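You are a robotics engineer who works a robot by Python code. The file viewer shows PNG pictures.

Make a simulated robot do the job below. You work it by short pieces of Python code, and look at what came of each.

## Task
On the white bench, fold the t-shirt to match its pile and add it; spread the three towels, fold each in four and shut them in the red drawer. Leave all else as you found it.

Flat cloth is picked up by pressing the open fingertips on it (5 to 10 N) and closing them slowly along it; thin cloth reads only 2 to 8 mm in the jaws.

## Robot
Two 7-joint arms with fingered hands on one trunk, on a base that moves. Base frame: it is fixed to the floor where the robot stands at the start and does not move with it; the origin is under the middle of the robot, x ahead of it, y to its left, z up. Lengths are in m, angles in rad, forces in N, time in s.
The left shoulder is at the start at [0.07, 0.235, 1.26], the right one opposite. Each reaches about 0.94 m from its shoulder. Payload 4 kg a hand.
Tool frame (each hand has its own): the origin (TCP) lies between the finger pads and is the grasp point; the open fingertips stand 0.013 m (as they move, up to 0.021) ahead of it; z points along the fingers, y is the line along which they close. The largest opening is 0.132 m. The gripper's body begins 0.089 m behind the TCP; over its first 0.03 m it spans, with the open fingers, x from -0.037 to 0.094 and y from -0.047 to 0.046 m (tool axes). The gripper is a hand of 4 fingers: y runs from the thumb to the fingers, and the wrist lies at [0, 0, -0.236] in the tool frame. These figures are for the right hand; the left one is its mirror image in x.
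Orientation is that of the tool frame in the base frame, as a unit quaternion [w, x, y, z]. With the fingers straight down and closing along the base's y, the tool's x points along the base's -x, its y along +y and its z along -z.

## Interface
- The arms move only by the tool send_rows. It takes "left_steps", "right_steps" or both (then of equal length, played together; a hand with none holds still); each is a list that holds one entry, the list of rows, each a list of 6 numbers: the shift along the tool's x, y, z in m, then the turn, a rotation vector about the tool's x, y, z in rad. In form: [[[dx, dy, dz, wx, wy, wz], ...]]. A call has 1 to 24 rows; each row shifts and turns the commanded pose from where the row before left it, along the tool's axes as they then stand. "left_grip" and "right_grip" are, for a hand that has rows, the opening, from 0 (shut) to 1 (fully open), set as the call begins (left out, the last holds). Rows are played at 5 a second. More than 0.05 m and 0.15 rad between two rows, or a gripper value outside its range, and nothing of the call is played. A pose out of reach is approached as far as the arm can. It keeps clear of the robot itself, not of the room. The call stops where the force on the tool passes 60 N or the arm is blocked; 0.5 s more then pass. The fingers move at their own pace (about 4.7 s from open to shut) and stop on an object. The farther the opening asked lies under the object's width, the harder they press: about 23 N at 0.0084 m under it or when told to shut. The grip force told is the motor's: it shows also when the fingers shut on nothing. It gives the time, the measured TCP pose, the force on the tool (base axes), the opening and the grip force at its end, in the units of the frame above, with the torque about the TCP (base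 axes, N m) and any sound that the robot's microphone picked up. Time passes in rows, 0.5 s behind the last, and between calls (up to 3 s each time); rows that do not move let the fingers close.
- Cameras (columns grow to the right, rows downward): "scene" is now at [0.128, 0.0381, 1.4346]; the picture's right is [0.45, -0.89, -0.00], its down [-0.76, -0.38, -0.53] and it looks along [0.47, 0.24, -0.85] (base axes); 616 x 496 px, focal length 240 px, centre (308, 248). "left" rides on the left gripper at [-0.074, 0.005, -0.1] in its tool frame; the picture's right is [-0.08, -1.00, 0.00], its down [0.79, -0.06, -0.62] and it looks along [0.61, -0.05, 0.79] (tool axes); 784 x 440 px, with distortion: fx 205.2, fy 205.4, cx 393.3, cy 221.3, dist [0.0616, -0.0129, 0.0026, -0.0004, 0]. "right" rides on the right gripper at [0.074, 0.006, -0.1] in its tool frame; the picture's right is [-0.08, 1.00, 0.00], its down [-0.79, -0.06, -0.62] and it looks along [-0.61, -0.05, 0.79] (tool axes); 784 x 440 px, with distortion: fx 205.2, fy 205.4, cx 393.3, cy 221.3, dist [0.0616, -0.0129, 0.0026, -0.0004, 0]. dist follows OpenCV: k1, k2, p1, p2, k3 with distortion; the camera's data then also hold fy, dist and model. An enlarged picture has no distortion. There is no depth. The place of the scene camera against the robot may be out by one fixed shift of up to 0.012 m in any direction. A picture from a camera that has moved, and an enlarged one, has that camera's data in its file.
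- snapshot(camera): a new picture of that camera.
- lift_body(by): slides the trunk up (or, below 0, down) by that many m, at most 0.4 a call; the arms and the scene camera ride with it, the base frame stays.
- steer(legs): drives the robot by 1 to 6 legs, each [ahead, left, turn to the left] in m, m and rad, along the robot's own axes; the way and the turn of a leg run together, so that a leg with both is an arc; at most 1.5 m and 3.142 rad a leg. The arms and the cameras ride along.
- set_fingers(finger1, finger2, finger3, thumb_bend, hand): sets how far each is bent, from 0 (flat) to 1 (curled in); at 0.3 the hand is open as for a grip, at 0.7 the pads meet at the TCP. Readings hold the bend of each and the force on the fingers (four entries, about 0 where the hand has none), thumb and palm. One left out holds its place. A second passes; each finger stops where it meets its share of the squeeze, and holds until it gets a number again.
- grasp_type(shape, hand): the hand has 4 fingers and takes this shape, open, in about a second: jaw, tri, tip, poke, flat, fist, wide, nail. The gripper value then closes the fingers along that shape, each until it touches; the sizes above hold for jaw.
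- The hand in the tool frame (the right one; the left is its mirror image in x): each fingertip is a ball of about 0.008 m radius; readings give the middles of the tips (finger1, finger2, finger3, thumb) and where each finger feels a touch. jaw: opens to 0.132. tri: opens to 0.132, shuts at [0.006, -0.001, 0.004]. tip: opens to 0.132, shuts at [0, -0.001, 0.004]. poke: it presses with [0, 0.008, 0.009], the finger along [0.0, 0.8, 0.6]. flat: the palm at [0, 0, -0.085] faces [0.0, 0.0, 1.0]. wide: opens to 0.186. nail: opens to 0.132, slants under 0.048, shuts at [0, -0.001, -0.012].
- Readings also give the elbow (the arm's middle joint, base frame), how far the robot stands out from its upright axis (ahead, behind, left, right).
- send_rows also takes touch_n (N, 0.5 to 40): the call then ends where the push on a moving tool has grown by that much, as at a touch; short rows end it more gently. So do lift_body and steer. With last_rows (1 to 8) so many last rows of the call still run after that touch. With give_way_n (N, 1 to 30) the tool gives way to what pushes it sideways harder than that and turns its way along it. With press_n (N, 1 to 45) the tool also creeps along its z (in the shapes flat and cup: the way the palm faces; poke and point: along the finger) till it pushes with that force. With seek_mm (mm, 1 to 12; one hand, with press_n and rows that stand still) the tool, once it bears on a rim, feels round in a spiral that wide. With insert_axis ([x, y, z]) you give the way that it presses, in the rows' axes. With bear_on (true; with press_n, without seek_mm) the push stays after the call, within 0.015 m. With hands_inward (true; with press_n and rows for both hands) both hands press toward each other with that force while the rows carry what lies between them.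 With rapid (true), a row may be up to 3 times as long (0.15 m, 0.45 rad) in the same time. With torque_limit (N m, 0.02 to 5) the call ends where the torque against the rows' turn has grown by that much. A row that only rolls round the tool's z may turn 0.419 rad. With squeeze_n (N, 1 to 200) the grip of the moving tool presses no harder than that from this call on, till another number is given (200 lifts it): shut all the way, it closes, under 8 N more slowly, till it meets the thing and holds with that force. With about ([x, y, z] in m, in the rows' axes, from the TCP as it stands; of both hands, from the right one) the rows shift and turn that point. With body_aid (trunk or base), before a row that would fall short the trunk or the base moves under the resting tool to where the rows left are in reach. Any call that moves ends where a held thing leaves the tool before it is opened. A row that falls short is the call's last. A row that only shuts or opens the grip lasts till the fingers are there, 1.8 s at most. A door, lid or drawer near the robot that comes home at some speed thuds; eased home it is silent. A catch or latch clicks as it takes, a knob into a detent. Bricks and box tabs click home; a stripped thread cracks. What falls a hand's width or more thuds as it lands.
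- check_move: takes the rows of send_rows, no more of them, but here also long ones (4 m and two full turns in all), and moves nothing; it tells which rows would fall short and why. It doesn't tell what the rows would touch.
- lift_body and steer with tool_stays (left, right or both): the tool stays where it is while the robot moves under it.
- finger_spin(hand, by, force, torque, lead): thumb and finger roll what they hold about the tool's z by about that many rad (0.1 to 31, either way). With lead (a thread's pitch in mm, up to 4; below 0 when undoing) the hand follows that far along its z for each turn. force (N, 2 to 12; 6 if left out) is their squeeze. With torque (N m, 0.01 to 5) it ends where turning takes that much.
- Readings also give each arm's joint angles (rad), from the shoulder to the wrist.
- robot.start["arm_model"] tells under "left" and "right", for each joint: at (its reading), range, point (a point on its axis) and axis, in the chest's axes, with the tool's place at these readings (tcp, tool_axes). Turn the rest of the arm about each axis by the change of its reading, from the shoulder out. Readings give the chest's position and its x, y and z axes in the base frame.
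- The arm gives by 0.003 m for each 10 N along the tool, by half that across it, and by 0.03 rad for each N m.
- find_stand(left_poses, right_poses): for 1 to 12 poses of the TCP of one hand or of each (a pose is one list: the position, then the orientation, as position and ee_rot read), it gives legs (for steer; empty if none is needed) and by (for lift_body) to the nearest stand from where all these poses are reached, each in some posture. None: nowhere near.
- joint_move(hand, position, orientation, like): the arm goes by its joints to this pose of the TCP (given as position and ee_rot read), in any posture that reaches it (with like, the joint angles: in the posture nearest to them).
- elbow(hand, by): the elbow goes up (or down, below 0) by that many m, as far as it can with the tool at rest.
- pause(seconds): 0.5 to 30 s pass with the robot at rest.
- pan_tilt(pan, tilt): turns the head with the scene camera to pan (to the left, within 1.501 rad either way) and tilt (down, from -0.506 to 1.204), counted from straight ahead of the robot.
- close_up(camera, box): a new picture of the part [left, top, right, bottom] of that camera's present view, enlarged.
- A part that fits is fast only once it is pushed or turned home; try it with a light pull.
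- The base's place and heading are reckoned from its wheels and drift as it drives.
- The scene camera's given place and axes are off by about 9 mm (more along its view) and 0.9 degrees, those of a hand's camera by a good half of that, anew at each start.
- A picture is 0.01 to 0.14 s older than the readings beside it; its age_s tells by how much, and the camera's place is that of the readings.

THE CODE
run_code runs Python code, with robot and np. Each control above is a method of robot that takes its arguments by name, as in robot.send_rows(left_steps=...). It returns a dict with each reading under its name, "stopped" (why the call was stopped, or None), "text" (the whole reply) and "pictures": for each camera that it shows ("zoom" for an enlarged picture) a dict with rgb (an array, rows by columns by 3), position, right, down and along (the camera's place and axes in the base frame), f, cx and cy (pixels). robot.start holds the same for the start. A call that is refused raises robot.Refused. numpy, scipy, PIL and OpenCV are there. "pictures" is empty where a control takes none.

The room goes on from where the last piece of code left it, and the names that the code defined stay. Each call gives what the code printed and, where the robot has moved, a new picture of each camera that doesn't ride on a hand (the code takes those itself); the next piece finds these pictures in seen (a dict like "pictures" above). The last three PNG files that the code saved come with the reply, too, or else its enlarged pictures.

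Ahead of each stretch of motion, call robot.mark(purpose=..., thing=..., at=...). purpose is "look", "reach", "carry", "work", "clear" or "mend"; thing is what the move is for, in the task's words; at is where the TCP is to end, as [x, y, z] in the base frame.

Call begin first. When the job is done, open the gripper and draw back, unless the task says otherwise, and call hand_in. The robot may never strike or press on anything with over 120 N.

Request:
begin()

```text
The code runs in /workdir/runs/start0.
time_s: 0.0
left_position: [0.4978, 0.4389, 0.8221]
left_ee_rot: [0.0, 0.002, 1.0, -0.003]
left_force: [0.0, 0.0, 0.0]
left_torque: [0.0, 0.0, 0.0]
left_opening: 0.1318
left_gripper_force: 0.0
left_shape: jaw
left_bend: [0.3, 0.3, 0.3, 0.3]
left_finger forces: [0.0, 0.0, 0.0, 0.1, 0.0, 0.0]
left_fingertips: [[-0.0238, 0.0741, 0.0053], [0.0005, 0.0734, 0.005], [0.0231, 0.0739, 0.0047], [0.0002, -0.0759, 0.004]]
left_joint angles: [0.25, 0.192, 0.33, 1.705, 0.234, -2.012, 0.986]
left_elbow: [0.1829, 0.3119, 0.9379]
right_position: [0.4096, -0.0332, 0.8478]
right_ee_rot: [-0.002, -0.001, 1.0, -0.003]
right_force: [0.0, 0.0, 0.0]
right_torque: [0.0, 0.0, 0.0]
right_opening: 0.132
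right_gripper_force: 0.1
right_shape: jaw
right_bend: [0.3, 0.3, 0.3, 0.3]
right_finger forces: [0.0, 0.0, 0.0, 0.1, 0.0, 0.0]
right_fingertips: [[0.0225, 0.0743, 0.005], [-0.0003, 0.0736, 0.0052], [-0.0232, 0.0741, 0.0055], [0.0002, -0.0758, 0.0041]]
right_joint angles: [1.627, 0.255, -1.957, 1.941, -1.206, -0.08, 1.658]
right_elbow: [0.4139, -0.295, 1.2668]
trunk travel left (down, up): [-0.739, 0.201]
robot x, y, heading: [-0.0011, -0.0003, -0.002]
stands out: [0.6, 0.29, 0.52, 0.36]
chest position: [0.0043, 0.0011, 1.2594]
chest axes: [[1.0, -0.0001, -0.0033], [0.0, 1.0, -0.0009], [0.0033, 0.0009, 1.0]]
head pan, tilt: [0.464, 1.014]
at 0 s; pictures: scene
```

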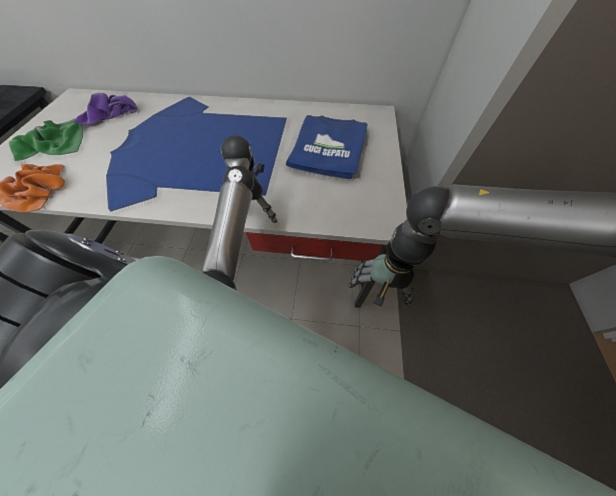

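```python
import json
s=robot.start
for k,v in s.items():
    if k not in('pictures','text'): print(k,v)
print({k:v for k,v in s['pictures']['scene'].items() if k!='rgb'})
print([m for m in dir(robot) if not m.startswith('_')])
from PIL import Image
def save(p,name,scale=1):
    im=Image.fromarray(np.asarray(p['rgb']).astype(np.uint8))
    if scale!=1: im=im.resize((int(im.width*scale),int(im.height*scale)),Image.LANCZOS)
    im.save(name)
r=robot.close_up(camera='scene',box=[0,60,420,320])
print({k:(v if k!='rgb' else v.shape) for k,v in r['pictures']['zoom'].items()})
save(r['pictures']['zoom'],'a.png')
r=robot.snapshot(camera='left'); print({k:(v if k!='rgb' else v.shape) for k,v in r['pictures']['left'].items()}); save(r['pictures']['left'],'b.png')
r=robot.snapshot(camera='right'); save(r['pictures']['right'],'c.png')
```

```text
stopped None
time_s 0.0
left_position [0.4978, 0.4389, 0.8221]
left_ee_rot [0.0, 0.002, 1.0, -0.003]
left_force [0.0, 0.0, 0.0]
left_torque [0.0, 0.0, 0.0]
left_opening 0.1318
left_gripper_force 0.0
left_shape jaw
left_bend [0.3, 0.3, 0.3, 0.3]
left_finger forces [0.0, 0.0, 0.0, 0.1, 0.0, 0.0]
left_fingertips [[-0.0238, 0.0741, 0.0053], [0.0005, 0.0734, 0.005], [0.0231, 0.0739, 0.0047], [0.0002, -0.0759, 0.004]]
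left_joint angles [0.25, 0.192, 0.33, 1.705, 0.234, -2.012, 0.986]
left_elbow [0.1829, 0.3119, 0.9379]
right_position [0.4096, -0.0332, 0.8478]
right_ee_rot [-0.002, -0.001, 1.0, -0.003]
right_force [0.0, 0.0, 0.0]
right_torque [0.0, 0.0, 0.0]
right_opening 0.132
right_gripper_force 0.1
right_shape jaw
right_bend [0.3, 0.3, 0.3, 0.3]
right_finger forces [0.0, 0.0, 0.0, 0.1, 0.0, 0.0]
right_fingertips [[0.0225, 0.0743, 0.005], [-0.0003, 0.0736, 0.0052], [-0.0232, 0.0741, 0.0055], [0.0002, -0.0758, 0.0041]]
right_joint angles [1.627, 0.255, -1.957, 1.941, -1.206, -0.08, 1.658]
right_elbow [0.4139, -0.295, 1.2668]
trunk travel left (down, up) [-0.739, 0.201]
robot x, y, heading [-0.0011, -0.0003, -0.002]
stands out [0.6, 0.29, 0.52, 0.36]
chest position [0.0043, 0.0011, 1.2594]
chest axes [[1.0, -0.0001, -0.0033], [0.0, 1.0, -0.0009], [0.0033, 0.0009, 1.0]]
head pan, tilt [0.464, 1.014]
arm_model {'left': {'at': [0.24958, 0.19146, 0.33022, 1.70484, 0.23318, -2.01271, 0.98559], 'range': [[-1.15192, 2.96706], [-0.40143, 2.56563], [-2.56563, 2.56563], [0.03491, 2.51327], [-1.46608, 1.46608], [-2.00713, 2.00713], [-3.00197, 3.00197]], 'point': [[0.0658, 0.1611, 0.0007], [0.0658, 0.2343, 0.0007], [0.0914, 0.2542, -0.0983], [0.1794, 0.3107, -0.3201], [0.4317, 0.3992, -0.2304], [0.4908, 0.4381, -0.1965], [0.4912, 0.438, -0.2515]], 'axis': [[0.0, -1.0, -0.0009], [0.9682, -0.0002, 0.2503], [-0.2457, -0.1912, 0.9503], [0.359, -0.9286, -0.094], [-0.3638, -0.232, 0.9021], [0.5479, -0.8365, 0.0058], [-0.0067, 0.0025, 1.0]], 'slides': [False, False, False, False, False, False, False], 'tcp': [0.4924, 0.4375, -0.4329], 'tool_axes': [[-1.0, 0.0053, -0.0067], [0.0053, 1.0, -0.0025], [0.0067, -0.0025, -1.0]]}, 'right': {'at': [1.6263, 0.25412, -1.95721, 1.94028, -1.20672, -0.08029, 1.65876],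 'range': [[-1.15192, 2.96706], [-0.40143, 2.56563], [-2.56563, 2.56563], [0.03491, 2.51327], [-1.46608, 1.46608], [-2.00713, 2.00713], [-3.00197, 3.00197]], 'point': [[0.0658, -0.1634, 0.0003], [0.0658, -0.2367, 0.0003], [0.1665, -0.2629, 0.0062], [0.4094, -0.2959, 0.0086], [0.4094, -0.0333, -0.0941], [0.4033, -0.0341, -0.1723], [0.4034, -0.0342, -0.2273]], 'axis': [[0.0, -1.0, -0.0009], [0.0587, 0.0009, -0.9983], [0.9662, -0.2514, 0.0566], [0.0402, 0.364, 0.9305], [0.9929, 0.0894, -0.0778], [-0.0899, 0.9959, -0.0029], [0.0026, -0.0027, -1.0]], 'slides': [False, False, False, False, False, False, False], 'tcp': [0.4039, -0.0347, -0.4087], 'tool_axes': [[-1.0, -0.0021, -0.0026], [-0.0021, 1.0, -0.0027], [0.0026, -0.0027, -1.0]]}}
{'position': array([0.128 , 0.0381, 1.4346]), 'right': array([ 4.484e-01, -8.939e-01, -6.000e-04]), 'down': array([-0.7604, -0.381 , -0.526 ]), 'along': array([ 0.4699,  0.2363, -0.8505]), 'f': 240.5, 'cx': 308.0, 'cy': 248.0, 'age_s': 0.036}
['Refused', 'start']
{'position': array([0.128 , 0.0381, 1.4346]), 'right': array([ 4.484e-01, -8.939e-01, -6.000e-04]), 'down': array([-0.7604, -0.381 , -0.526 ]), 'along': array([ 0.4699,  0.2363, -0.8505]), 'f': 352.7, 'cx': 451.7, 'cy': 333.1, 'age_s': 0.036, 'rgb': (496, 616, 3)}
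{'position': array([0.5712, 0.4452, 0.9224]), 'right': array([ 0.0715, -0.9974,  0.0055]), 'down': array([-0.7858, -0.0529,  0.6163]), 'along': array([-0.6145, -0.0484, -0.7875]), 'f': 205.2, 'cx': 393.3, 'cy': 221.3, 'fy': 205.4, 'dist': array([ 0.0616, -0.0129,  0.0026, -0.0004,  0.    ]), 'model': 'radial', 'age_s': 0.053, 'rgb': (440, 784, 3)}
at 0 s; pictures: a.png, b.png, c.png
```

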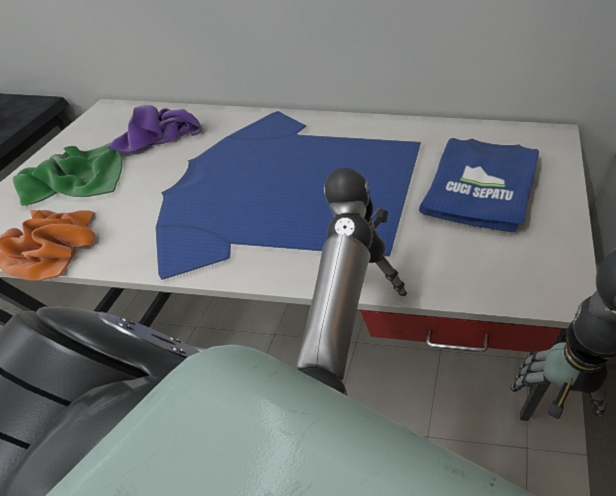

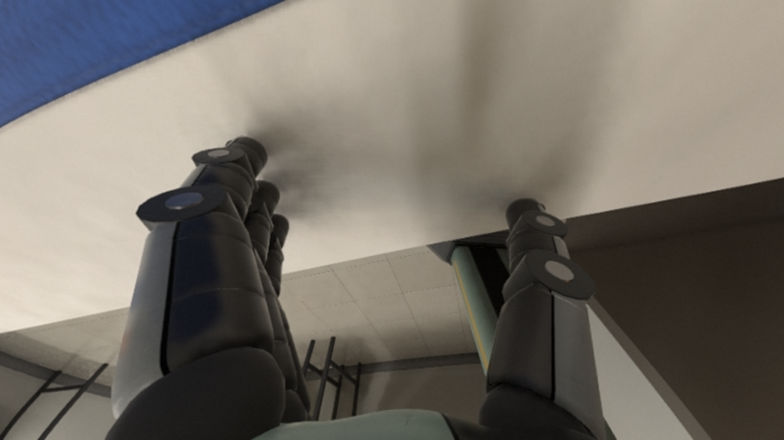

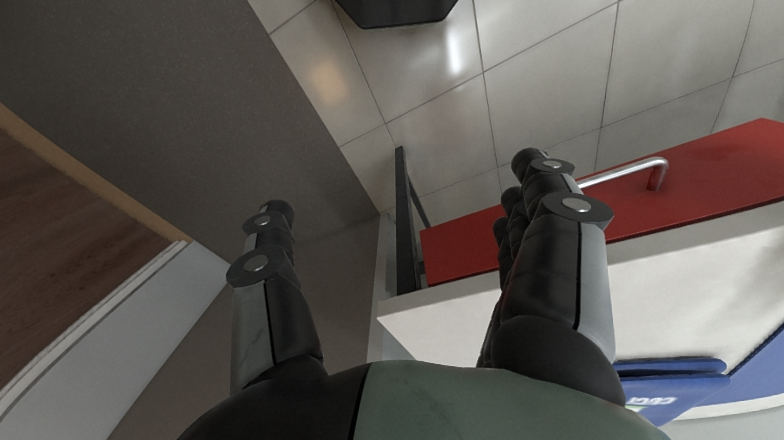

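```python
def zoom(box,name,cam='scene',scale=1.5):
    r=robot.close_up(camera=cam,box=box); p=r['pictures']['zoom']; save(p,name,scale); return p
zp=zoom([275,105,385,195],'a.png')
zs=zoom([95,70,295,230],'b.png')
zt=zoom([0,85,160,215],'c.png')
```

```text
at 0 s; pictures: a.png, b.png, c.png
```

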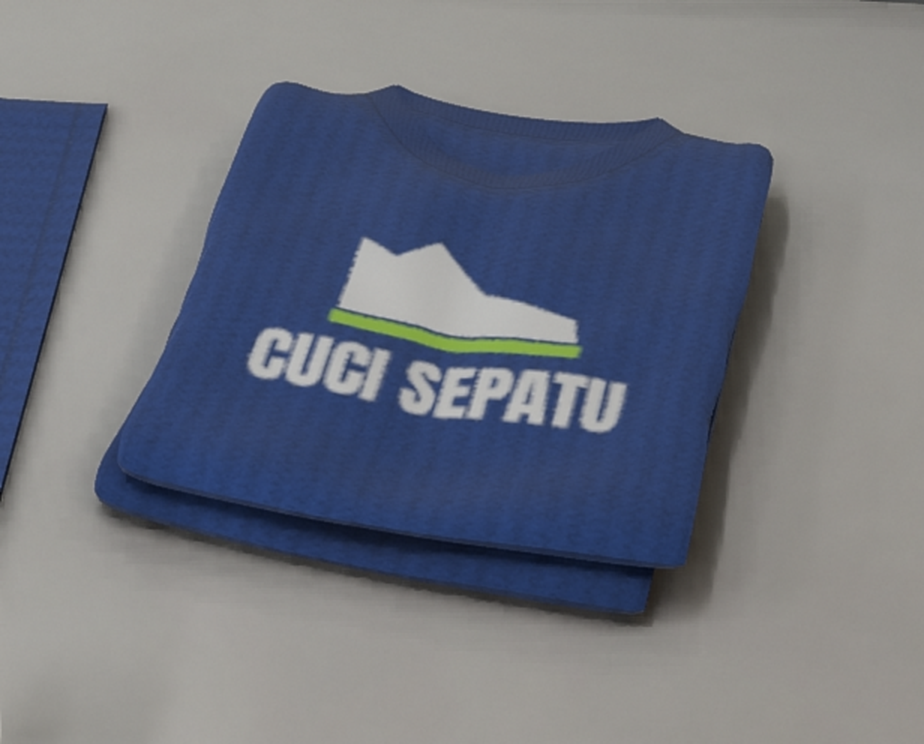

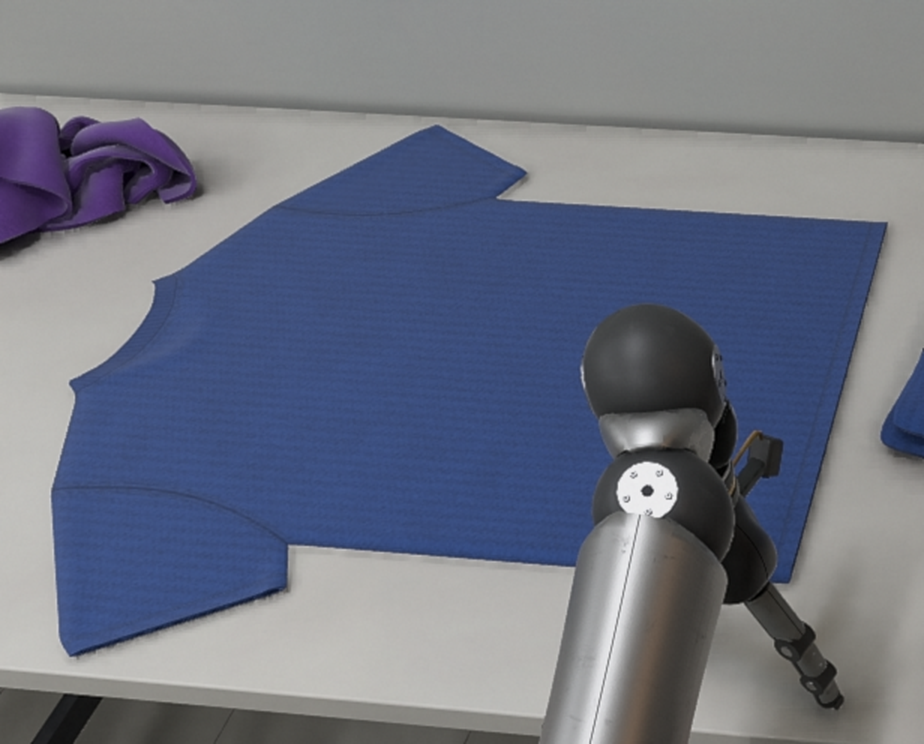

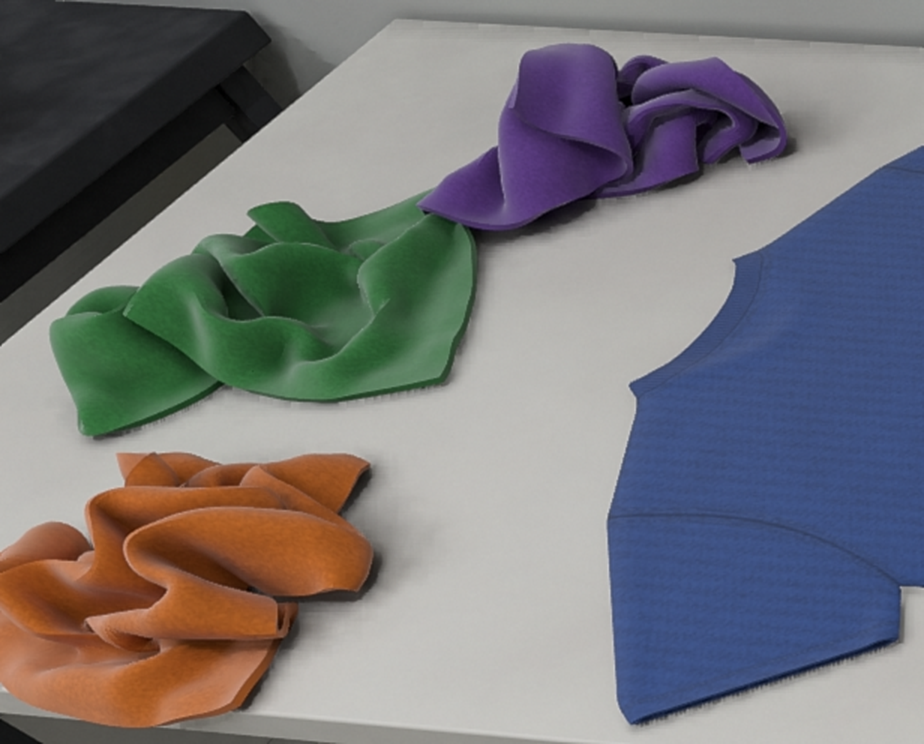

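```python
import cv2
from PIL import Image, ImageDraw
from scipy.spatial.transform import Rotation as Rot, Slerp
np.set_printoptions(precision=4,suppress=True,linewidth=160)
def ray(p,u,v):
    if 'dist' in p and p.get('dist') is not None:
        K=np.array([[p['f'],0,p['cx']],[0,p.get('fy',p['f']),p['cy']],[0,0,1.]])
        xy=cv2.undistortPointsIter(np.array([[[u,v]]],float),K,np.array(p['dist'],float),None,None,(cv2.TERM_CRITERIA_COUNT|cv2.TERM_CRITERIA_EPS,100,1e-9))[0,0]
    else: xy=[(u-p['cx'])/p['f'],(v-p['cy'])/p['f']]
    d=xy[0]*np.array(p['right'])+xy[1]*np.array(p['down'])+np.array(p['along'])
    return np.array(p['position']),d/np.linalg.norm(d)
def hit(p,u,v,z):
    o,d=ray(p,u,v); return o+d*(z-o[2])/d[2]
def proj(p,P):
    P=np.asarray(P,float); D=P-np.array(p['position'])
    z=D@np.array(p['along']); x=D@np.array(p['right'])/z; y=D@np.array(p['down'])/z
    bad=z<=0.01
    if p.get('dist') is not None:
        k1,k2,p1,p2,k3=p['dist']; r2=x*x+y*y; bad=bad|(r2>5)
        f=1+k1*r2+k2*r2*r2+k3*r2**3
        x,y=x*f+2*p1*x*y+p2*(r2+2*x*x),y*f+p1*(r2+2*y*y)+2*p2*x*y
    u=p['cx']+p['f']*x; v=p['cy']+p.get('fy',p['f'])*y
    u=np.where(bad,-1e4,u); v=np.where(bad,-1e4,v)
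    return np.stack([u,v],-1)
def tri(obs):
    A=np.zeros((3,3));b=np.zeros(3);rs=[]
    for p,u,v in obs:
        o,d=ray(p,u,v);M=np.eye(3)-np.outer(d,d);A+=M;b+=M@o;rs.append((o,M))
    X=np.linalg.solve(A,b); return X,[float(np.linalg.norm(M@(X-o))) for o,M in rs]
S0=robot.snapshot(camera='scene')['pictures']['scene']
L0=robot.snapshot(camera='left')['pictures']['left']
R0=robot.snapshot(camera='right')['pictures']['right']
for z in (0.74,0.76,0.78,0.80):
    print(z)
    print(' scene front edge',hit(zs,0/1.5,669/1.5,z),hit(zs,540/1.5,706/1.5,z), hit(S0,380,238,z))
    print(' left front edge',hit(L0,100,312,z),hit(L0,400,251,z),hit(L0,700,192,z))
    print(' right edge',hit(R0,378,318,z),hit(R0,700,229,z))
    print(' hem scene',hit(zs,886/1.5,223/1.5,z),hit(zs,789/1.5,582/1.5,z),' hem left',hit(L0,100,82,z),hit(L0,230,23,z))
z1=zoom([230,215,420,320],'a.png')
z2=zoom([330,100,784,440],'b.png',cam='right',scale=1.3)
```

```text
0.74
 scene front edge [0.2884 1.0058 0.74  ] [0.4533 0.5929 0.74  ] [0.6608 0.0251 0.74  ]
 left front edge [0.2264 0.8663 0.74  ] [0.3817 0.4221 0.74  ] [0.4856 0.1424 0.74  ]
 right edge [ 0.7363 -0.0882  0.74  ] [0.534  0.3313 0.74  ]
 hem scene [1.1624 0.6786 0.74  ] [0.6543 0.4881 0.74  ]  hem left [0.5393 0.6472 0.74  ] [0.5782 0.5461 0.74  ]
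0.76
 scene front edge [0.2838 0.978  0.76  ] [0.444 0.577 0.76 ] [0.6455 0.0255 0.76  ]
 left front edge [0.2642 0.8201 0.76  ] [0.4025 0.4246 0.76  ] [0.495  0.1756 0.76  ]
 right edge [ 0.6978 -0.0823  0.76  ] [0.515  0.2969 0.76  ]
 hem scene [1.1326 0.6602 0.76  ] [0.6392 0.4751 0.76  ]  hem left [0.5428 0.625  0.76  ] [0.5774 0.535  0.76  ]
0.78
 scene front edge [0.2792 0.9501 0.78  ] [0.4346 0.561  0.78  ] [0.6301 0.0259 0.78  ]
 left front edge [0.302 0.774 0.78 ] [0.4233 0.4271 0.78  ] [0.5044 0.2088 0.78  ]
 right edge [ 0.6593 -0.0763  0.78  ] [0.4959 0.2625 0.78  ]
 hem scene [1.1028 0.6417 0.78  ] [0.624  0.4622 0.78  ]  hem left [0.5463 0.6029 0.78  ] [0.5767 0.524  0.78  ]
0.8
 scene front edge [0.2746 0.9222 0.8   ] [0.4252 0.545  0.8   ] [0.6148 0.0263 0.8   ]
 left front edge [0.3398 0.7278 0.8   ] [0.4441 0.4297 0.8   ] [0.5138 0.242  0.8   ]
 right edge [ 0.6207 -0.0703  0.8   ] [0.4769 0.2281 0.8   ]
 hem scene [1.073  0.6233 0.8   ] [0.6089 0.4492 0.8   ]  hem left [0.5498 0.5807 0.8   ] [0.5759 0.5129 0.8   ]
at 0 s; pictures: a.png, b.png
```

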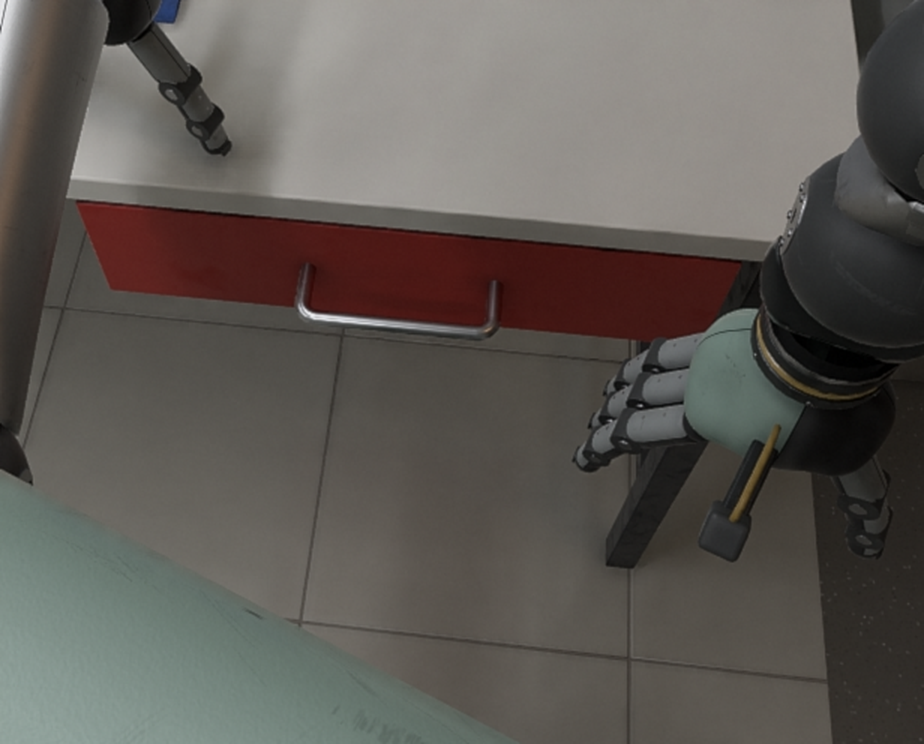

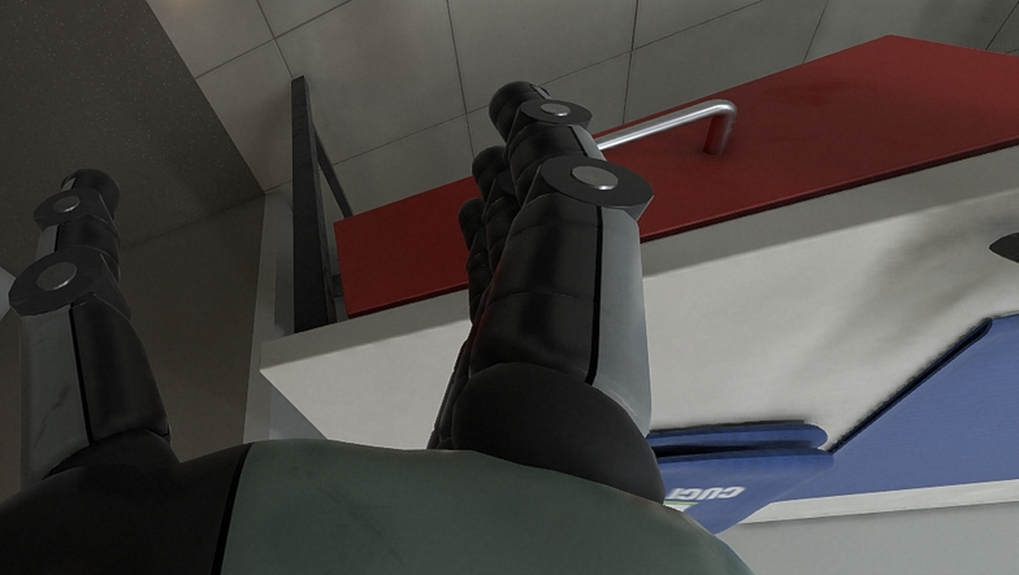

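```python
print(tri([(zs,789/1.5,582/1.5),(z2,991/1.3,318/1.3)]))
print('drawer corner BL',tri([(z1,110/1.5,289/1.5),(z2,890/1.3,36/1.3)]))
print('handle base L',tri([(z1,307/1.5,267/1.5),(z2,714/1.3,150/1.3)]))
print('leg foot',tri([(z1,607/1.5,565/1.5),(z2,303/1.3,76/1.3)]))
z3=zoom([200,0,784,330],'b.png',cam='left',scale=1.3)
z4=zoom([640,200,784,400],'c.png',cam='right',scale=1.3)
def ortho(p,z,x0,x1,y0,y1,res=0.002,T=None):
    # map: columns -> v (to the right), rows -> away at top
    W=int((x1-x0)/res);H=int((y1-y0)/res)
    a=x0+(np.arange(W)+.5)*res; b=y1-(np.arange(H)+.5)*res
    A,B=np.meshgrid(a,b)
    P=T(A,B,z)
    uv=proj(p,P).astype(np.float32)
    return cv2.remap(np.asarray(p['rgb']),uv[...,0],uv[...,1],cv2.INTER_CUBIC)
T0=lambda A,B,z: np.stack([B,-A,np.full_like(A,z)],-1)
im=ortho(S0,0.8,-1.9,0.5,-0.3,1.6,0.0025,T0)
Image.fromarray(im).save('a.png')
```

```text
(array([0.5991, 0.4506, 0.7982]), [0.009470884316065948, 0.009470884316065938])
drawer corner BL (array([0.4474, 0.4388, 0.6464]), [0.010372240777599039, 0.010372240777598839])
handle base L (array([0.5056, 0.2928, 0.703 ]), [0.009334654861012422, 0.009334654861012526])
leg foot (array([ 0.5802, -0.0098,  0.2165]), [0.011443765580504705, 0.011443765580504759])
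at 0 s; pictures: b.png, c.png, a.png
```

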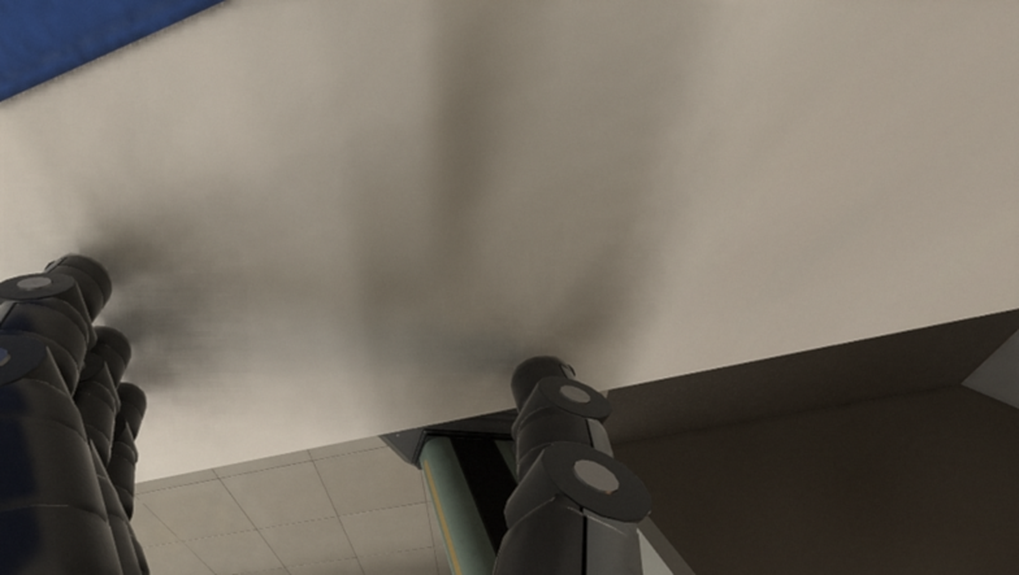

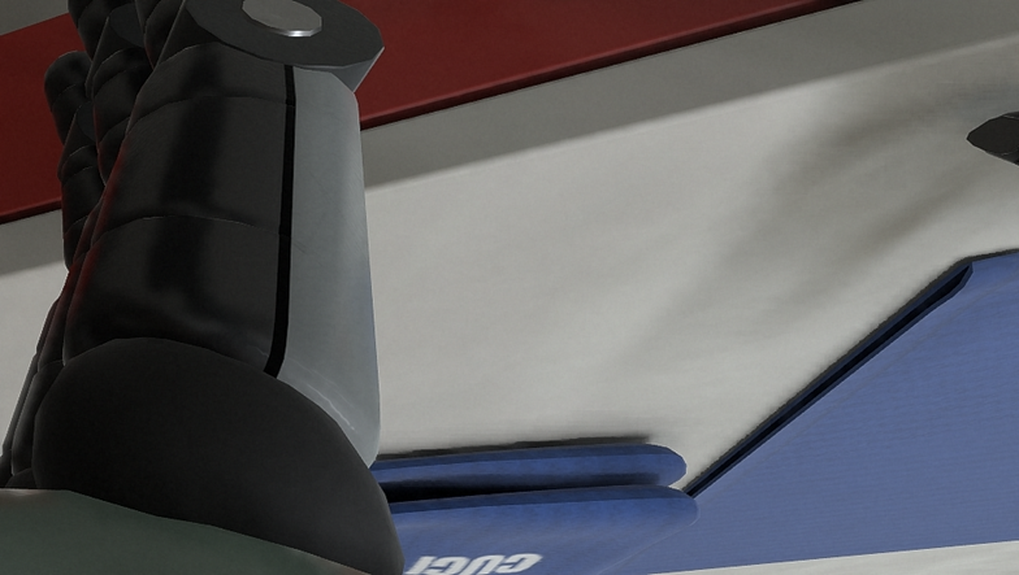

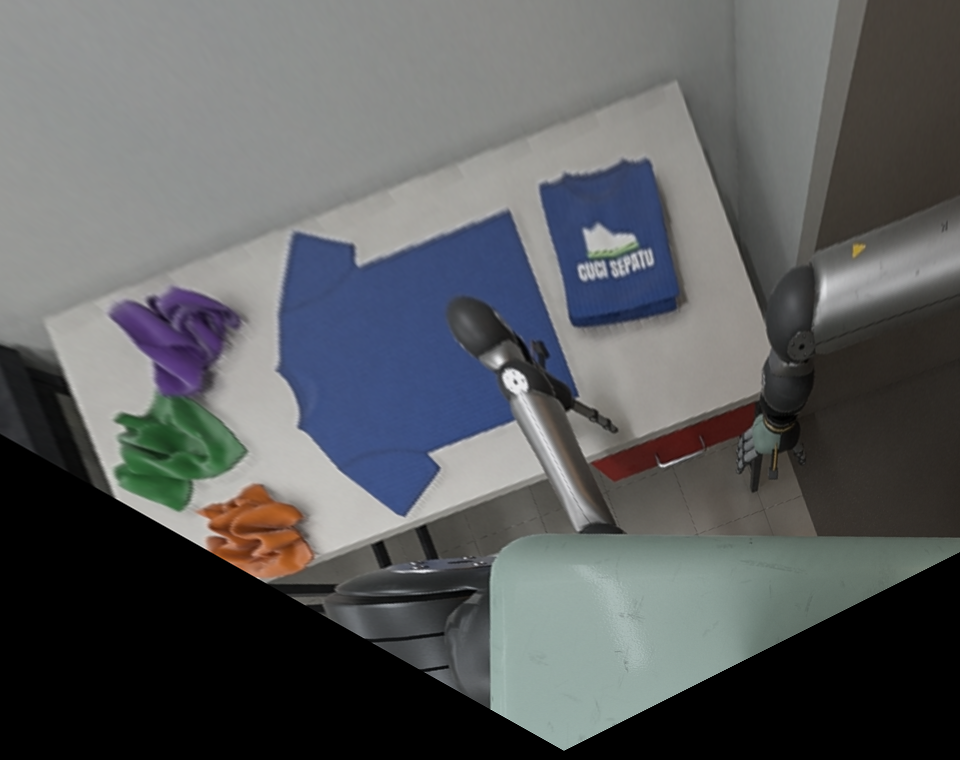

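```python
import time
ZT=0.795
a=hit(S0,68,89,ZT);b=hit(S0,394,106,ZT);print(a,b,np.arctan2(b[0]-a[0],-(b[1]-a[1])))
a=hit(zs,0,669/1.5,ZT);b=hit(z1,765/1.5,240/1.5,ZT);print(a,b,np.arctan2(b[0]-a[0],-(b[1]-a[1])))
a=hit(L0,100,312,ZT);b=hit(L0,700,192,ZT);print(a,b,np.arctan2(b[0]-a[0],-(b[1]-a[1])))
TH=0.357; O=np.array([0.4373,0.4290,0.])
def setframe(th,o):
    global TH,O,EU,EV,RB
    TH=th;O=np.array(o,float);EU=np.array([np.sin(th),-np.cos(th),0]);EV=np.array([np.cos(th),np.sin(th),0]);RB=np.stack([EU,EV,[0,0,1.]],1)
setframe(TH,O)
def B2W(P): return np.asarray(P,float)@RB.T+O
def W2B(P): return (np.asarray(P,float)-O)@RB
TB=lambda A,B,z: B2W(np.stack([A,B,np.full_like(A,z)],-1))
def bmap(p,u0,u1,v0,v1,name,z=None,res=0.0015,step=0.1,pts=None):
    z=ZT if z is None else z
    im=Image.fromarray(ortho(p,z,u0,u1,v0,v1,res,TB)); d=ImageDraw.Draw(im,'RGBA')
    for u in np.arange(np.ceil(u0/step)*step,u1,step):
        x=(u-u0)/res; d.line([x,0,x,im.height],fill=(255,255,0,70)); d.text((x+2,2),'%.2f'%u,fill=(255,255,0,255))
    for v in np.arange(np.ceil(v0/step)*step,v1,step):
        y=(v1-v)/res; d.line([0,y,im.width,y],fill=(255,255,0,70)); d.text((2,y+1),'%.2f'%v,fill=(255,255,0,255))
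    for q in (pts or []):
        x=(q[0]-u0)/res;y=(v1-q[1])/res; d.ellipse([x-3,y-3,x+3,y+3],fill=(255,0,0,255))
    im.save(name); return im
bmap(S0,-1.3,0.65,-0.45,0.9,'a.png',res=0.0016)
def hb(p,u,v,z=None,s=1.0): return W2B(hit(p,u/s,v/s,ZT if z is None else z))
for n,(u,v) in dict(hemfar=(886,223),hemnear=(789,582),pitfar=(497,199),slvfar_lo=(527,173),slvfar_hi=(438,125),shfar=(275,207),neckfar=(153,281),necknear=(70,383),shnear=(52,490),slvnear_hi=(70,655),slvnear_lo=(287,590),pitnear=(288,545)).items():
    print(n,hb(zs,u,v,ZT+0.005,1.5))
for n,(u,v) in dict(FL=(268,85),FR=(772,150),NL=(119,468),NR=(686,567)).items():
    print(n,hb(zp,u,v,ZT+0.04,1.5))
print('robot',W2B([0,0,0]))
```

```text
[0.7969 1.7961 0.795 ] [1.4059 0.2058 0.795 ] 0.3657248895323063
[0.2757 0.9292 0.795 ] [0.6203 0.0025 0.795 ] 0.35603374194100423
[0.3304 0.7393 0.795 ] [0.5114 0.2337 0.795 ] 0.34385694850836107
hemfar [0.0401 0.6635 0.8   ]
hemnear [0.041  0.1678 0.8   ]
pitfar [-0.3655  0.664   0.8   ]
slvfar_lo [-0.3507  0.7154  0.8   ]
slvfar_hi [-0.4797  0.7996  0.8   ]
shfar [-0.5868  0.6254  0.8   ]
neckfar [-0.6473  0.4904  0.8   ]
necknear [-0.6444  0.3365  0.8   ]
shnear [-0.585   0.2043  0.8   ]
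slvnear_hi [-0.475   0.0381  0.8   ]
slvnear_lo [-0.3432  0.1179  0.8   ]
pitnear [-0.3635  0.1645  0.8   ]
FL [0.1365 0.6321 0.835 ]
FR [0.405 0.6   0.835]
NL [0.1035 0.315  0.835 ]
NR [0.3606 0.2767 0.835 ]
robot [ 0.2491 -0.5596  0.    ]
at 0 s; pictures: a.png
```

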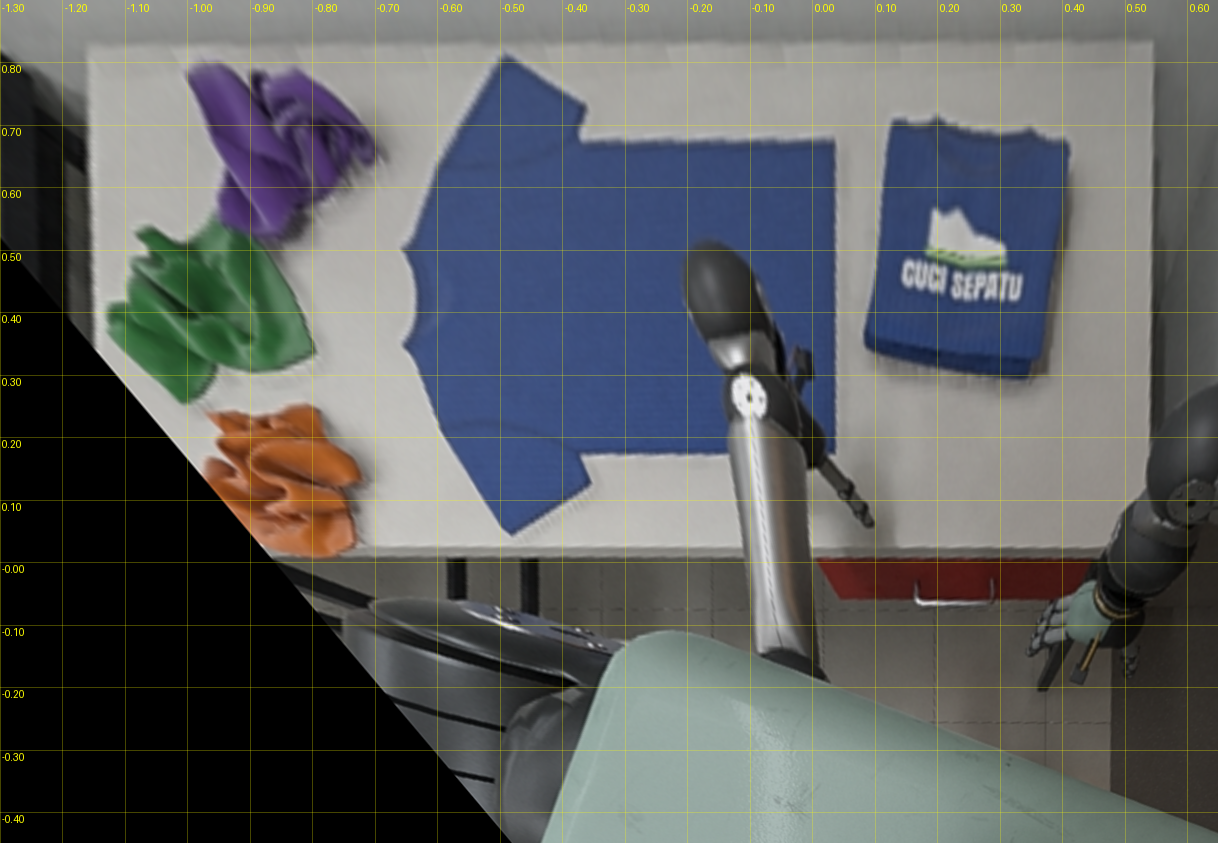

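```python
from scipy.optimize import least_squares
AM=robot.start['arm_model']
def fk(h,q,full=False):
    m=AM[h]; R=np.eye(3); t=np.zeros(3); pts=[]; axs=[]
    for i in range(7):
        p=np.array(m['point'][i]); a=np.array(m['axis'][i]); a=a/np.linalg.norm(a)
        pts.append(R@p+t); axs.append(R@a)
        th=q[i]-m['at'][i]
        K=np.array([[0,-a[2],a[1]],[a[2],0,-a[0]],[-a[1],a[0],0]])
        Ri=np.eye(3)+np.sin(th)*K+(1-np.cos(th))*K@K
        t=R@(p-Ri@p)+t; R=R@Ri
    P=R@np.array(m['tcp'])+t; Rt=R@np.array(m['tool_axes']).T
    return (P,Rt,np.array(pts),np.array(axs)) if full else (P,Rt)
for h in('left','right'):
    P,R,pts,ax=fk(h,AM[h]['at'],True)
    print(h,np.linalg.norm(np.diff(pts,axis=0),axis=1),np.linalg.norm(pts[3]-pts[1]),np.linalg.norm(pts[5]-pts[3]),np.linalg.norm(P-pts[5]))
    P,R,pts,ax=fk(h,np.zeros(7),True); print(pts,ax,P,R,sep='\n')
# base front from the right camera
for uv in [(335,2),(360,28),(440,22),(455,5)]:
    print(uv,hit(R0,*uv,0.05),hit(R0,*uv,0.25))
for uv in [(428,245),(452,262),(487,372),(452,250),(468,248),(497,250),(505,285)]:
    o,d=ray(L0,*uv); print(uv,d,[ (o+d*(x-o[0])/d[0]).round(3) for x in(0.1,0,-0.1)])
z5=zoom([400,220,540,400],'a.png',cam='left')
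z6=zoom([280,0,520,130],'b.png',cam='right',scale=1)
```

```text
left [0.0732 0.1042 0.2452 0.282  0.0785 0.055 ] 0.3487901374752445 0.35843783282460573 0.2364061758922554
[[ 0.0658  0.1611  0.0007]
 [ 0.0658  0.2343  0.0007]
 [ 0.0661  0.2344 -0.1035]
 [ 0.0983  0.2346 -0.3466]
 [ 0.0679  0.2349 -0.6269]
 [ 0.0682  0.235  -0.7054]
 [ 0.0684  0.235  -0.7604]]
[[ 0.     -1.     -0.0009]
 [ 1.      0.      0.0034]
 [-0.0034 -0.001   1.    ]
 [ 0.     -1.     -0.0009]
 [ 1.     -0.      0.0034]
 [-0.0001 -1.     -0.0009]
 [-0.0034 -0.001   1.    ]]
[ 0.069   0.2352 -0.9418]
[[ 0.      1.      0.0034]
 [ 1.     -0.      0.001 ]
 [ 0.001   0.0034 -1.    ]]
right [0.0733 0.1042 0.2451 0.282  0.0784 0.055 ] 0.3487613654062044 0.3182785886609402 0.2364015228377347
[[ 0.0658 -0.1634  0.0003]
 [ 0.0659 -0.2367  0.0002]
 [ 0.0662 -0.2366 -0.104 ]
 [ 0.0984 -0.2364 -0.347 ]
 [ 0.0678 -0.2361 -0.6273]
 [ 0.0681 -0.236  -0.7058]
 [ 0.0683 -0.236  -0.7608]]
[[ 0.     -1.     -0.0009]
 [-1.      0.     -0.0032]
 [ 0.0032  0.0009 -1.    ]
 [ 0.0001 -1.     -0.0009]
 [-1.     -0.0001 -0.0032]
 [ 0.0001 -1.     -0.0008]
 [ 0.0032  0.0008 -1.    ]]
[ 0.0689 -0.2359 -0.9422]
[[-0.0002  1.      0.0032]
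 [ 1.      0.0002  0.0008]
 [ 0.0008  0.0033 -1.    ]]
(335, 2) [ 0.2011 -0.1937  0.05  ] [ 0.2312 -0.1564  0.25  ]
(360, 28) [ 0.2596 -0.1302  0.05  ] [ 0.2766 -0.107   0.25  ]
(440, 22) [0.2658 0.1182 0.05  ] [0.2814 0.086  0.25  ]
(455, 5) [0.2342 0.1597 0.05  ] [0.2569 0.1183 0.25  ]
(428, 245) [-0.6787 -0.2181 -0.7012] [array([0.1  , 0.294, 0.436]), array([0.   , 0.262, 0.332]), array([-0.1  ,  0.229,  0.229])]
(452, 262) [-0.7074 -0.3232 -0.6286] [array([0.1  , 0.23 , 0.504]), array([0.   , 0.184, 0.415]), array([-0.1  ,  0.139,  0.326])]
(487, 372) [-0.8743 -0.4032 -0.2702] [array([0.1  , 0.228, 0.777]), array([0.   , 0.182, 0.746]), array([-0.1  ,  0.136,  0.715])]
(452, 250) [-0.6703 -0.3234 -0.6679] [array([0.1  , 0.218, 0.453]), array([0.   , 0.17 , 0.353]), array([-0.1  ,  0.121,  0.254])]
(468, 248) [-0.644  -0.3876 -0.6596] [array([0.1  , 0.162, 0.44 ]), array([0.   , 0.101, 0.337]), array([-0.1  ,  0.041,  0.235])]
(497, 250) [-0.61   -0.4905 -0.6224] [array([0.1  , 0.066, 0.442]), array([ 0.   , -0.014,  0.34 ]), array([-0.1  , -0.094,  0.238])]
(505, 285) [-0.6942 -0.5079 -0.5101] [array([0.1  , 0.1  , 0.576]), array([0.   , 0.027, 0.503]), array([-0.1  , -0.046,  0.429])]
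at 0 s; pictures: a.png, b.png
```

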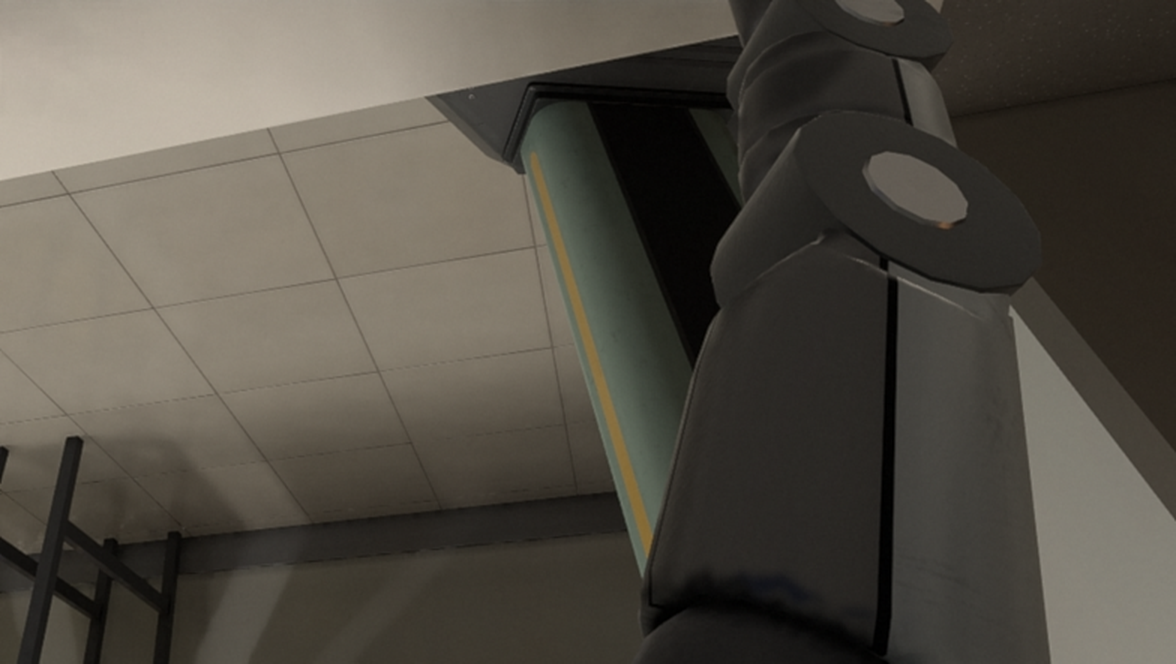

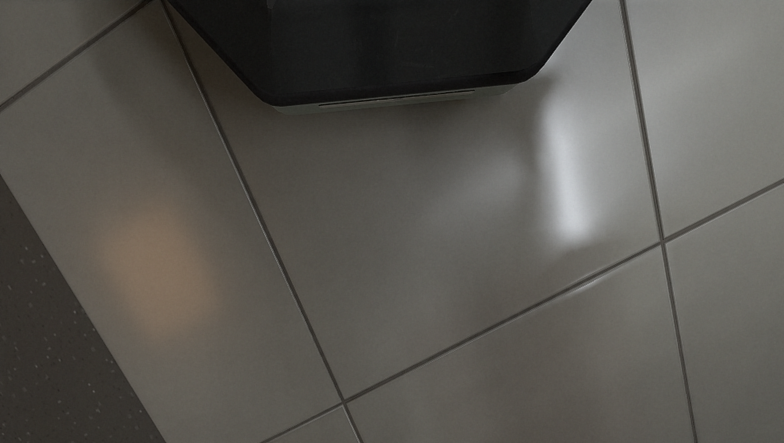

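```python
for uv in [(577,0),(445,178),(552,0),(436,175),(460,0),(405,100),(400,330),(405,380),(571,285),(600,345),(616,262)]:
    o,d=ray(S0,*uv); ob=W2B(o); db=d@RB
    print(uv,'floor',W2B(hit(S0,*uv,0)),'at u=.62',ob+db*(0.62-ob[0])/db[0])
for uv in [(380,212),(340,148),(250,5),(190,240),(228,262),(0,105),(0,390),(400,148),(375,330)]:
    print('R',uv,W2B(hit(R0,*uv,0)))
def ik(h,P,R,q0,wq=0.02,qref=None):
    rng=np.array(AM[h]['range']); qref=q0 if qref is None else qref
    def f(q):
        p,r=fk(h,q); return np.r_[(p-P)*10,Rot.from_matrix(r@R.T).as_rotvec()*2,wq*(q-qref)]
    s=least_squares(f,np.clip(q0,rng[:,0]+1e-3,rng[:,1]-1e-3),bounds=(rng[:,0],rng[:,1]))
    p,r,pts,_=fk(h,s.x,True)
    return s.x,np.linalg.norm(p-P),np.linalg.norm(Rot.from_matrix(r@R.T).as_rotvec()),pts[3]
def Rdown(ydir,z=(0,0,-1)):
    z=np.array(z,float);z/=np.linalg.norm(z);y=np.array(ydir,float);y=y-z*(y@z);y/=np.linalg.norm(y);return np.stack([np.cross(y,z),y,z],1)
for h,sg in(('left',1),('right',-1)):
  for yd in([1,0,0],[-1,0,0]):
    for P in([0.33,0.235*sg,-0.33],[0.33,0.235*sg,-0.45],[0.7,0.235*sg,-0.45]):
        for q0 in (np.array(AM['right']['at']),np.array([0.3,0.8,-0.5,1.7,-0.5,-1.2,0])):
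            q0=q0.copy()
            if h=='left': q0=q0*np.array([1,1,1,1,1,1,1])
            q,e,er,el=ik(h,np.array(P),Rdown(yd),q0)
            print(h,yd,P,q.round(2),round(e,3),round(er,3),el.round(2))
```

```text
(577, 0) floor [4.7222 6.6142 0.    ] at u=.62 [0.62   0.1443 1.3183]
(445, 178) floor [1.2505 1.2808 0.    ] at u=.62 [0.62   0.1961 0.9115]
(552, 0) floor [4.2428 6.5635 0.    ] at u=.62 [0.62   0.2083 1.3043]
(436, 175) floor [1.1803 1.3106 0.    ] at u=.62 [0.62   0.2552 0.8717]
(460, 0) floor [2.477  6.3771 0.    ] at u=.62 [0.62   0.6831 1.2006]
(405, 100) floor [1.0412 2.5315 0.    ] at u=.62 [0.62   0.9405 0.7717]
(400, 330) floor [ 0.7515 -0.0424  0.    ] at u=.62 [ 0.62   -0.1448  0.3825]
(405, 380) floor [ 0.7541 -0.2977  0.    ] at u=.62 [ 0.62   -0.3325  0.3879]
(571, 285) floor [1.8652 0.3594 0.    ] at u=.62 [ 0.62   -0.2495  1.1116]
(600, 345) floor [ 1.8592 -0.0047  0.    ] at u=.62 [ 0.62   -0.3311  1.1104]
(616, 262) floor [2.2451 0.5685 0.    ] at u=.62 [ 0.62   -0.2452  1.1733]
R (380, 212) [0.7464 0.3217 0.    ]
R (340, 148) [ 0.7491 -0.0713  0.    ]
R (250, 5) [ 0.7527 -0.5513  0.    ]
R (190, 240) [1.8804 0.0303 0.    ]
R (228, 262) [1.8528 0.2648 0.    ]
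R (0, 105) [ 1.8668 -0.7645  0.    ]
R (0, 390) [ 7.2015  0.8249 -0.    ]
R (400, 148) [0.5005 0.0417 0.    ]
R (375, 330) [1.4224 1.5435 0.    ]
left [1, 0, 0] [0.33, 0.235, -0.33] [ 1.64  1.03 -1.73  2.48 -1.47 -0.04  3.  ] 0.002 0.021 [0.27 0.52 0.01]
left [1, 0, 0] [0.33, 0.235, -0.33] [-0.3   0.   -0.    2.51  0.01 -2.01 -0.  ] 0.055 0.205 [-0.01  0.24 -0.34]
left [1, 0, 0] [0.33, 0.235, -0.45] [ 1.52  0.91 -2.08  2.28 -1.16 -0.37  2.87] 0.0 0.0 [ 0.3   0.49 -0.02]
left [1, 0, 0] [0.33, 0.235, -0.45] [-0.31  0.01 -0.01  2.32  0.03 -2.01 -0.01] 0.001 0.007 [-0.01  0.24 -0.34]
left [1, 0, 0] [0.7, 0.235, -0.45] [ 1.5   0.09 -2.44  0.52 -0.96  0.68  2.26] 0.0 0.001 [ 0.41  0.25 -0.05]
left [1, 0, 0] [0.7, 0.235, -0.45] [ 0.82  0.01  0.04  0.84 -0.2  -1.66  0.17] 0.0 0.0 [ 0.34  0.24 -0.21]
left [-1, 0, 0] [0.33, 0.235, -0.33] [ 1.88  0.96 -2.01  2.49 -1.32 -0.04 -0.09] 0.0 0.0 [0.28 0.5  0.06]
left [-1, 0, 0] [0.33, 0.235, -0.33] [ 1.66  1.   -1.75  2.49 -1.47 -0.05 -0.09] 0.0 0.0 [0.28 0.51 0.02]
left [-1, 0, 0] [0.33, 0.235, -0.45] [ 1.7   0.83 -2.32  2.29 -1.   -0.33 -0.24] 0.0 0.0 [0.32 0.47 0.01]
left [-1, 0, 0] [0.33, 0.235, -0.45] [ 1.07  0.98 -1.51  2.26 -1.47 -0.44 -0.32] 0.0 0.0 [ 0.26  0.51 -0.1 ]
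left [-1, 0, 0] [0.7, 0.235, -0.45] [ 1.55  0.1  -2.57  0.65 -0.81  0.72 -0.72] 0.0 0.001 [ 0.41  0.25 -0.03]
left [-1, 0, 0] [0.7, 0.235, -0.45] [ 1.08  0.13 -0.16  0.38 -1.07 -1.33 -2.13] 0.0 0.001 [ 0.39  0.28 -0.13]
right [1, 0, 0] [0.33, -0.235, -0.33] [ 1.64  1.02 -1.73  2.47 -1.47 -0.04  3.  ] 0.003 0.026 [ 0.27 -0.52  0.01]
right [1, 0, 0] [0.33, -0.235, -0.33] [-0.3   0.01 -0.01  2.51  0.   -2.01  0.01] 0.056 0.205 [-0.01 -0.24 -0.34]
right [1, 0, 0] [0.33, -0.235, -0.45] [ 1.53  0.91 -2.08  2.29 -1.16 -0.37  2.88] 0.0 0.0 [ 0.3  -0.49 -0.03]
right [1, 0, 0] [0.33, -0.235, -0.45] [-0.31  0.02 -0.02  2.32  0.02 -2.01  0.  ] 0.001 0.008 [-0.01 -0.24 -0.34]
right [1, 0, 0] [0.7, -0.235, -0.45] [ 1.5   0.09 -2.44  0.52 -0.96  0.68  2.26] 0.0 0.001 [ 0.41 -0.25 -0.05]
right [1, 0, 0] [0.7, -0.235, -0.45] [ 0.82  0.01  0.03  0.84 -0.2  -1.66  0.17] 0.0 0.0 [ 0.34 -0.24 -0.21]
right [-1, 0, 0] [0.33, -0.235, -0.33] [ 1.88  0.95 -2.01  2.49 -1.32 -0.04 -0.08] 0.0 0.0 [ 0.28 -0.5   0.06]
right [-1, 0, 0] [0.33, -0.235, -0.33] [ 1.67  0.99 -1.76  2.49 -1.47 -0.05 -0.08] 0.0 0.0 [ 0.28 -0.51  0.02]
right [-1, 0, 0] [0.33, -0.235, -0.45] [ 1.71  0.82 -2.32  2.29 -1.   -0.33 -0.23] 0.0 0.0 [ 0.32 -0.47  0.01]
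right [-1, 0, 0] [0.33, -0.235, -0.45] [ 1.08  0.97 -1.52  2.27 -1.47 -0.44 -0.31] 0.0 0.0 [ 0.26 -0.51 -0.1 ]
right [-1, 0, 0] [0.7, -0.235, -0.45] [ 1.55  0.1  -2.57  0.64 -0.81  0.72 -0.72] 0.0 0.001 [ 0.41 -0.25 -0.03]
right [-1, 0, 0] [0.7, -0.235, -0.45] [ 1.08  0.13 -0.17  0.38 -1.07 -1.33 -2.12] 0.0 0.001 [ 0.39 -0.28 -0.13]
at 0 s; pictures: none, as the robot has not moved
```

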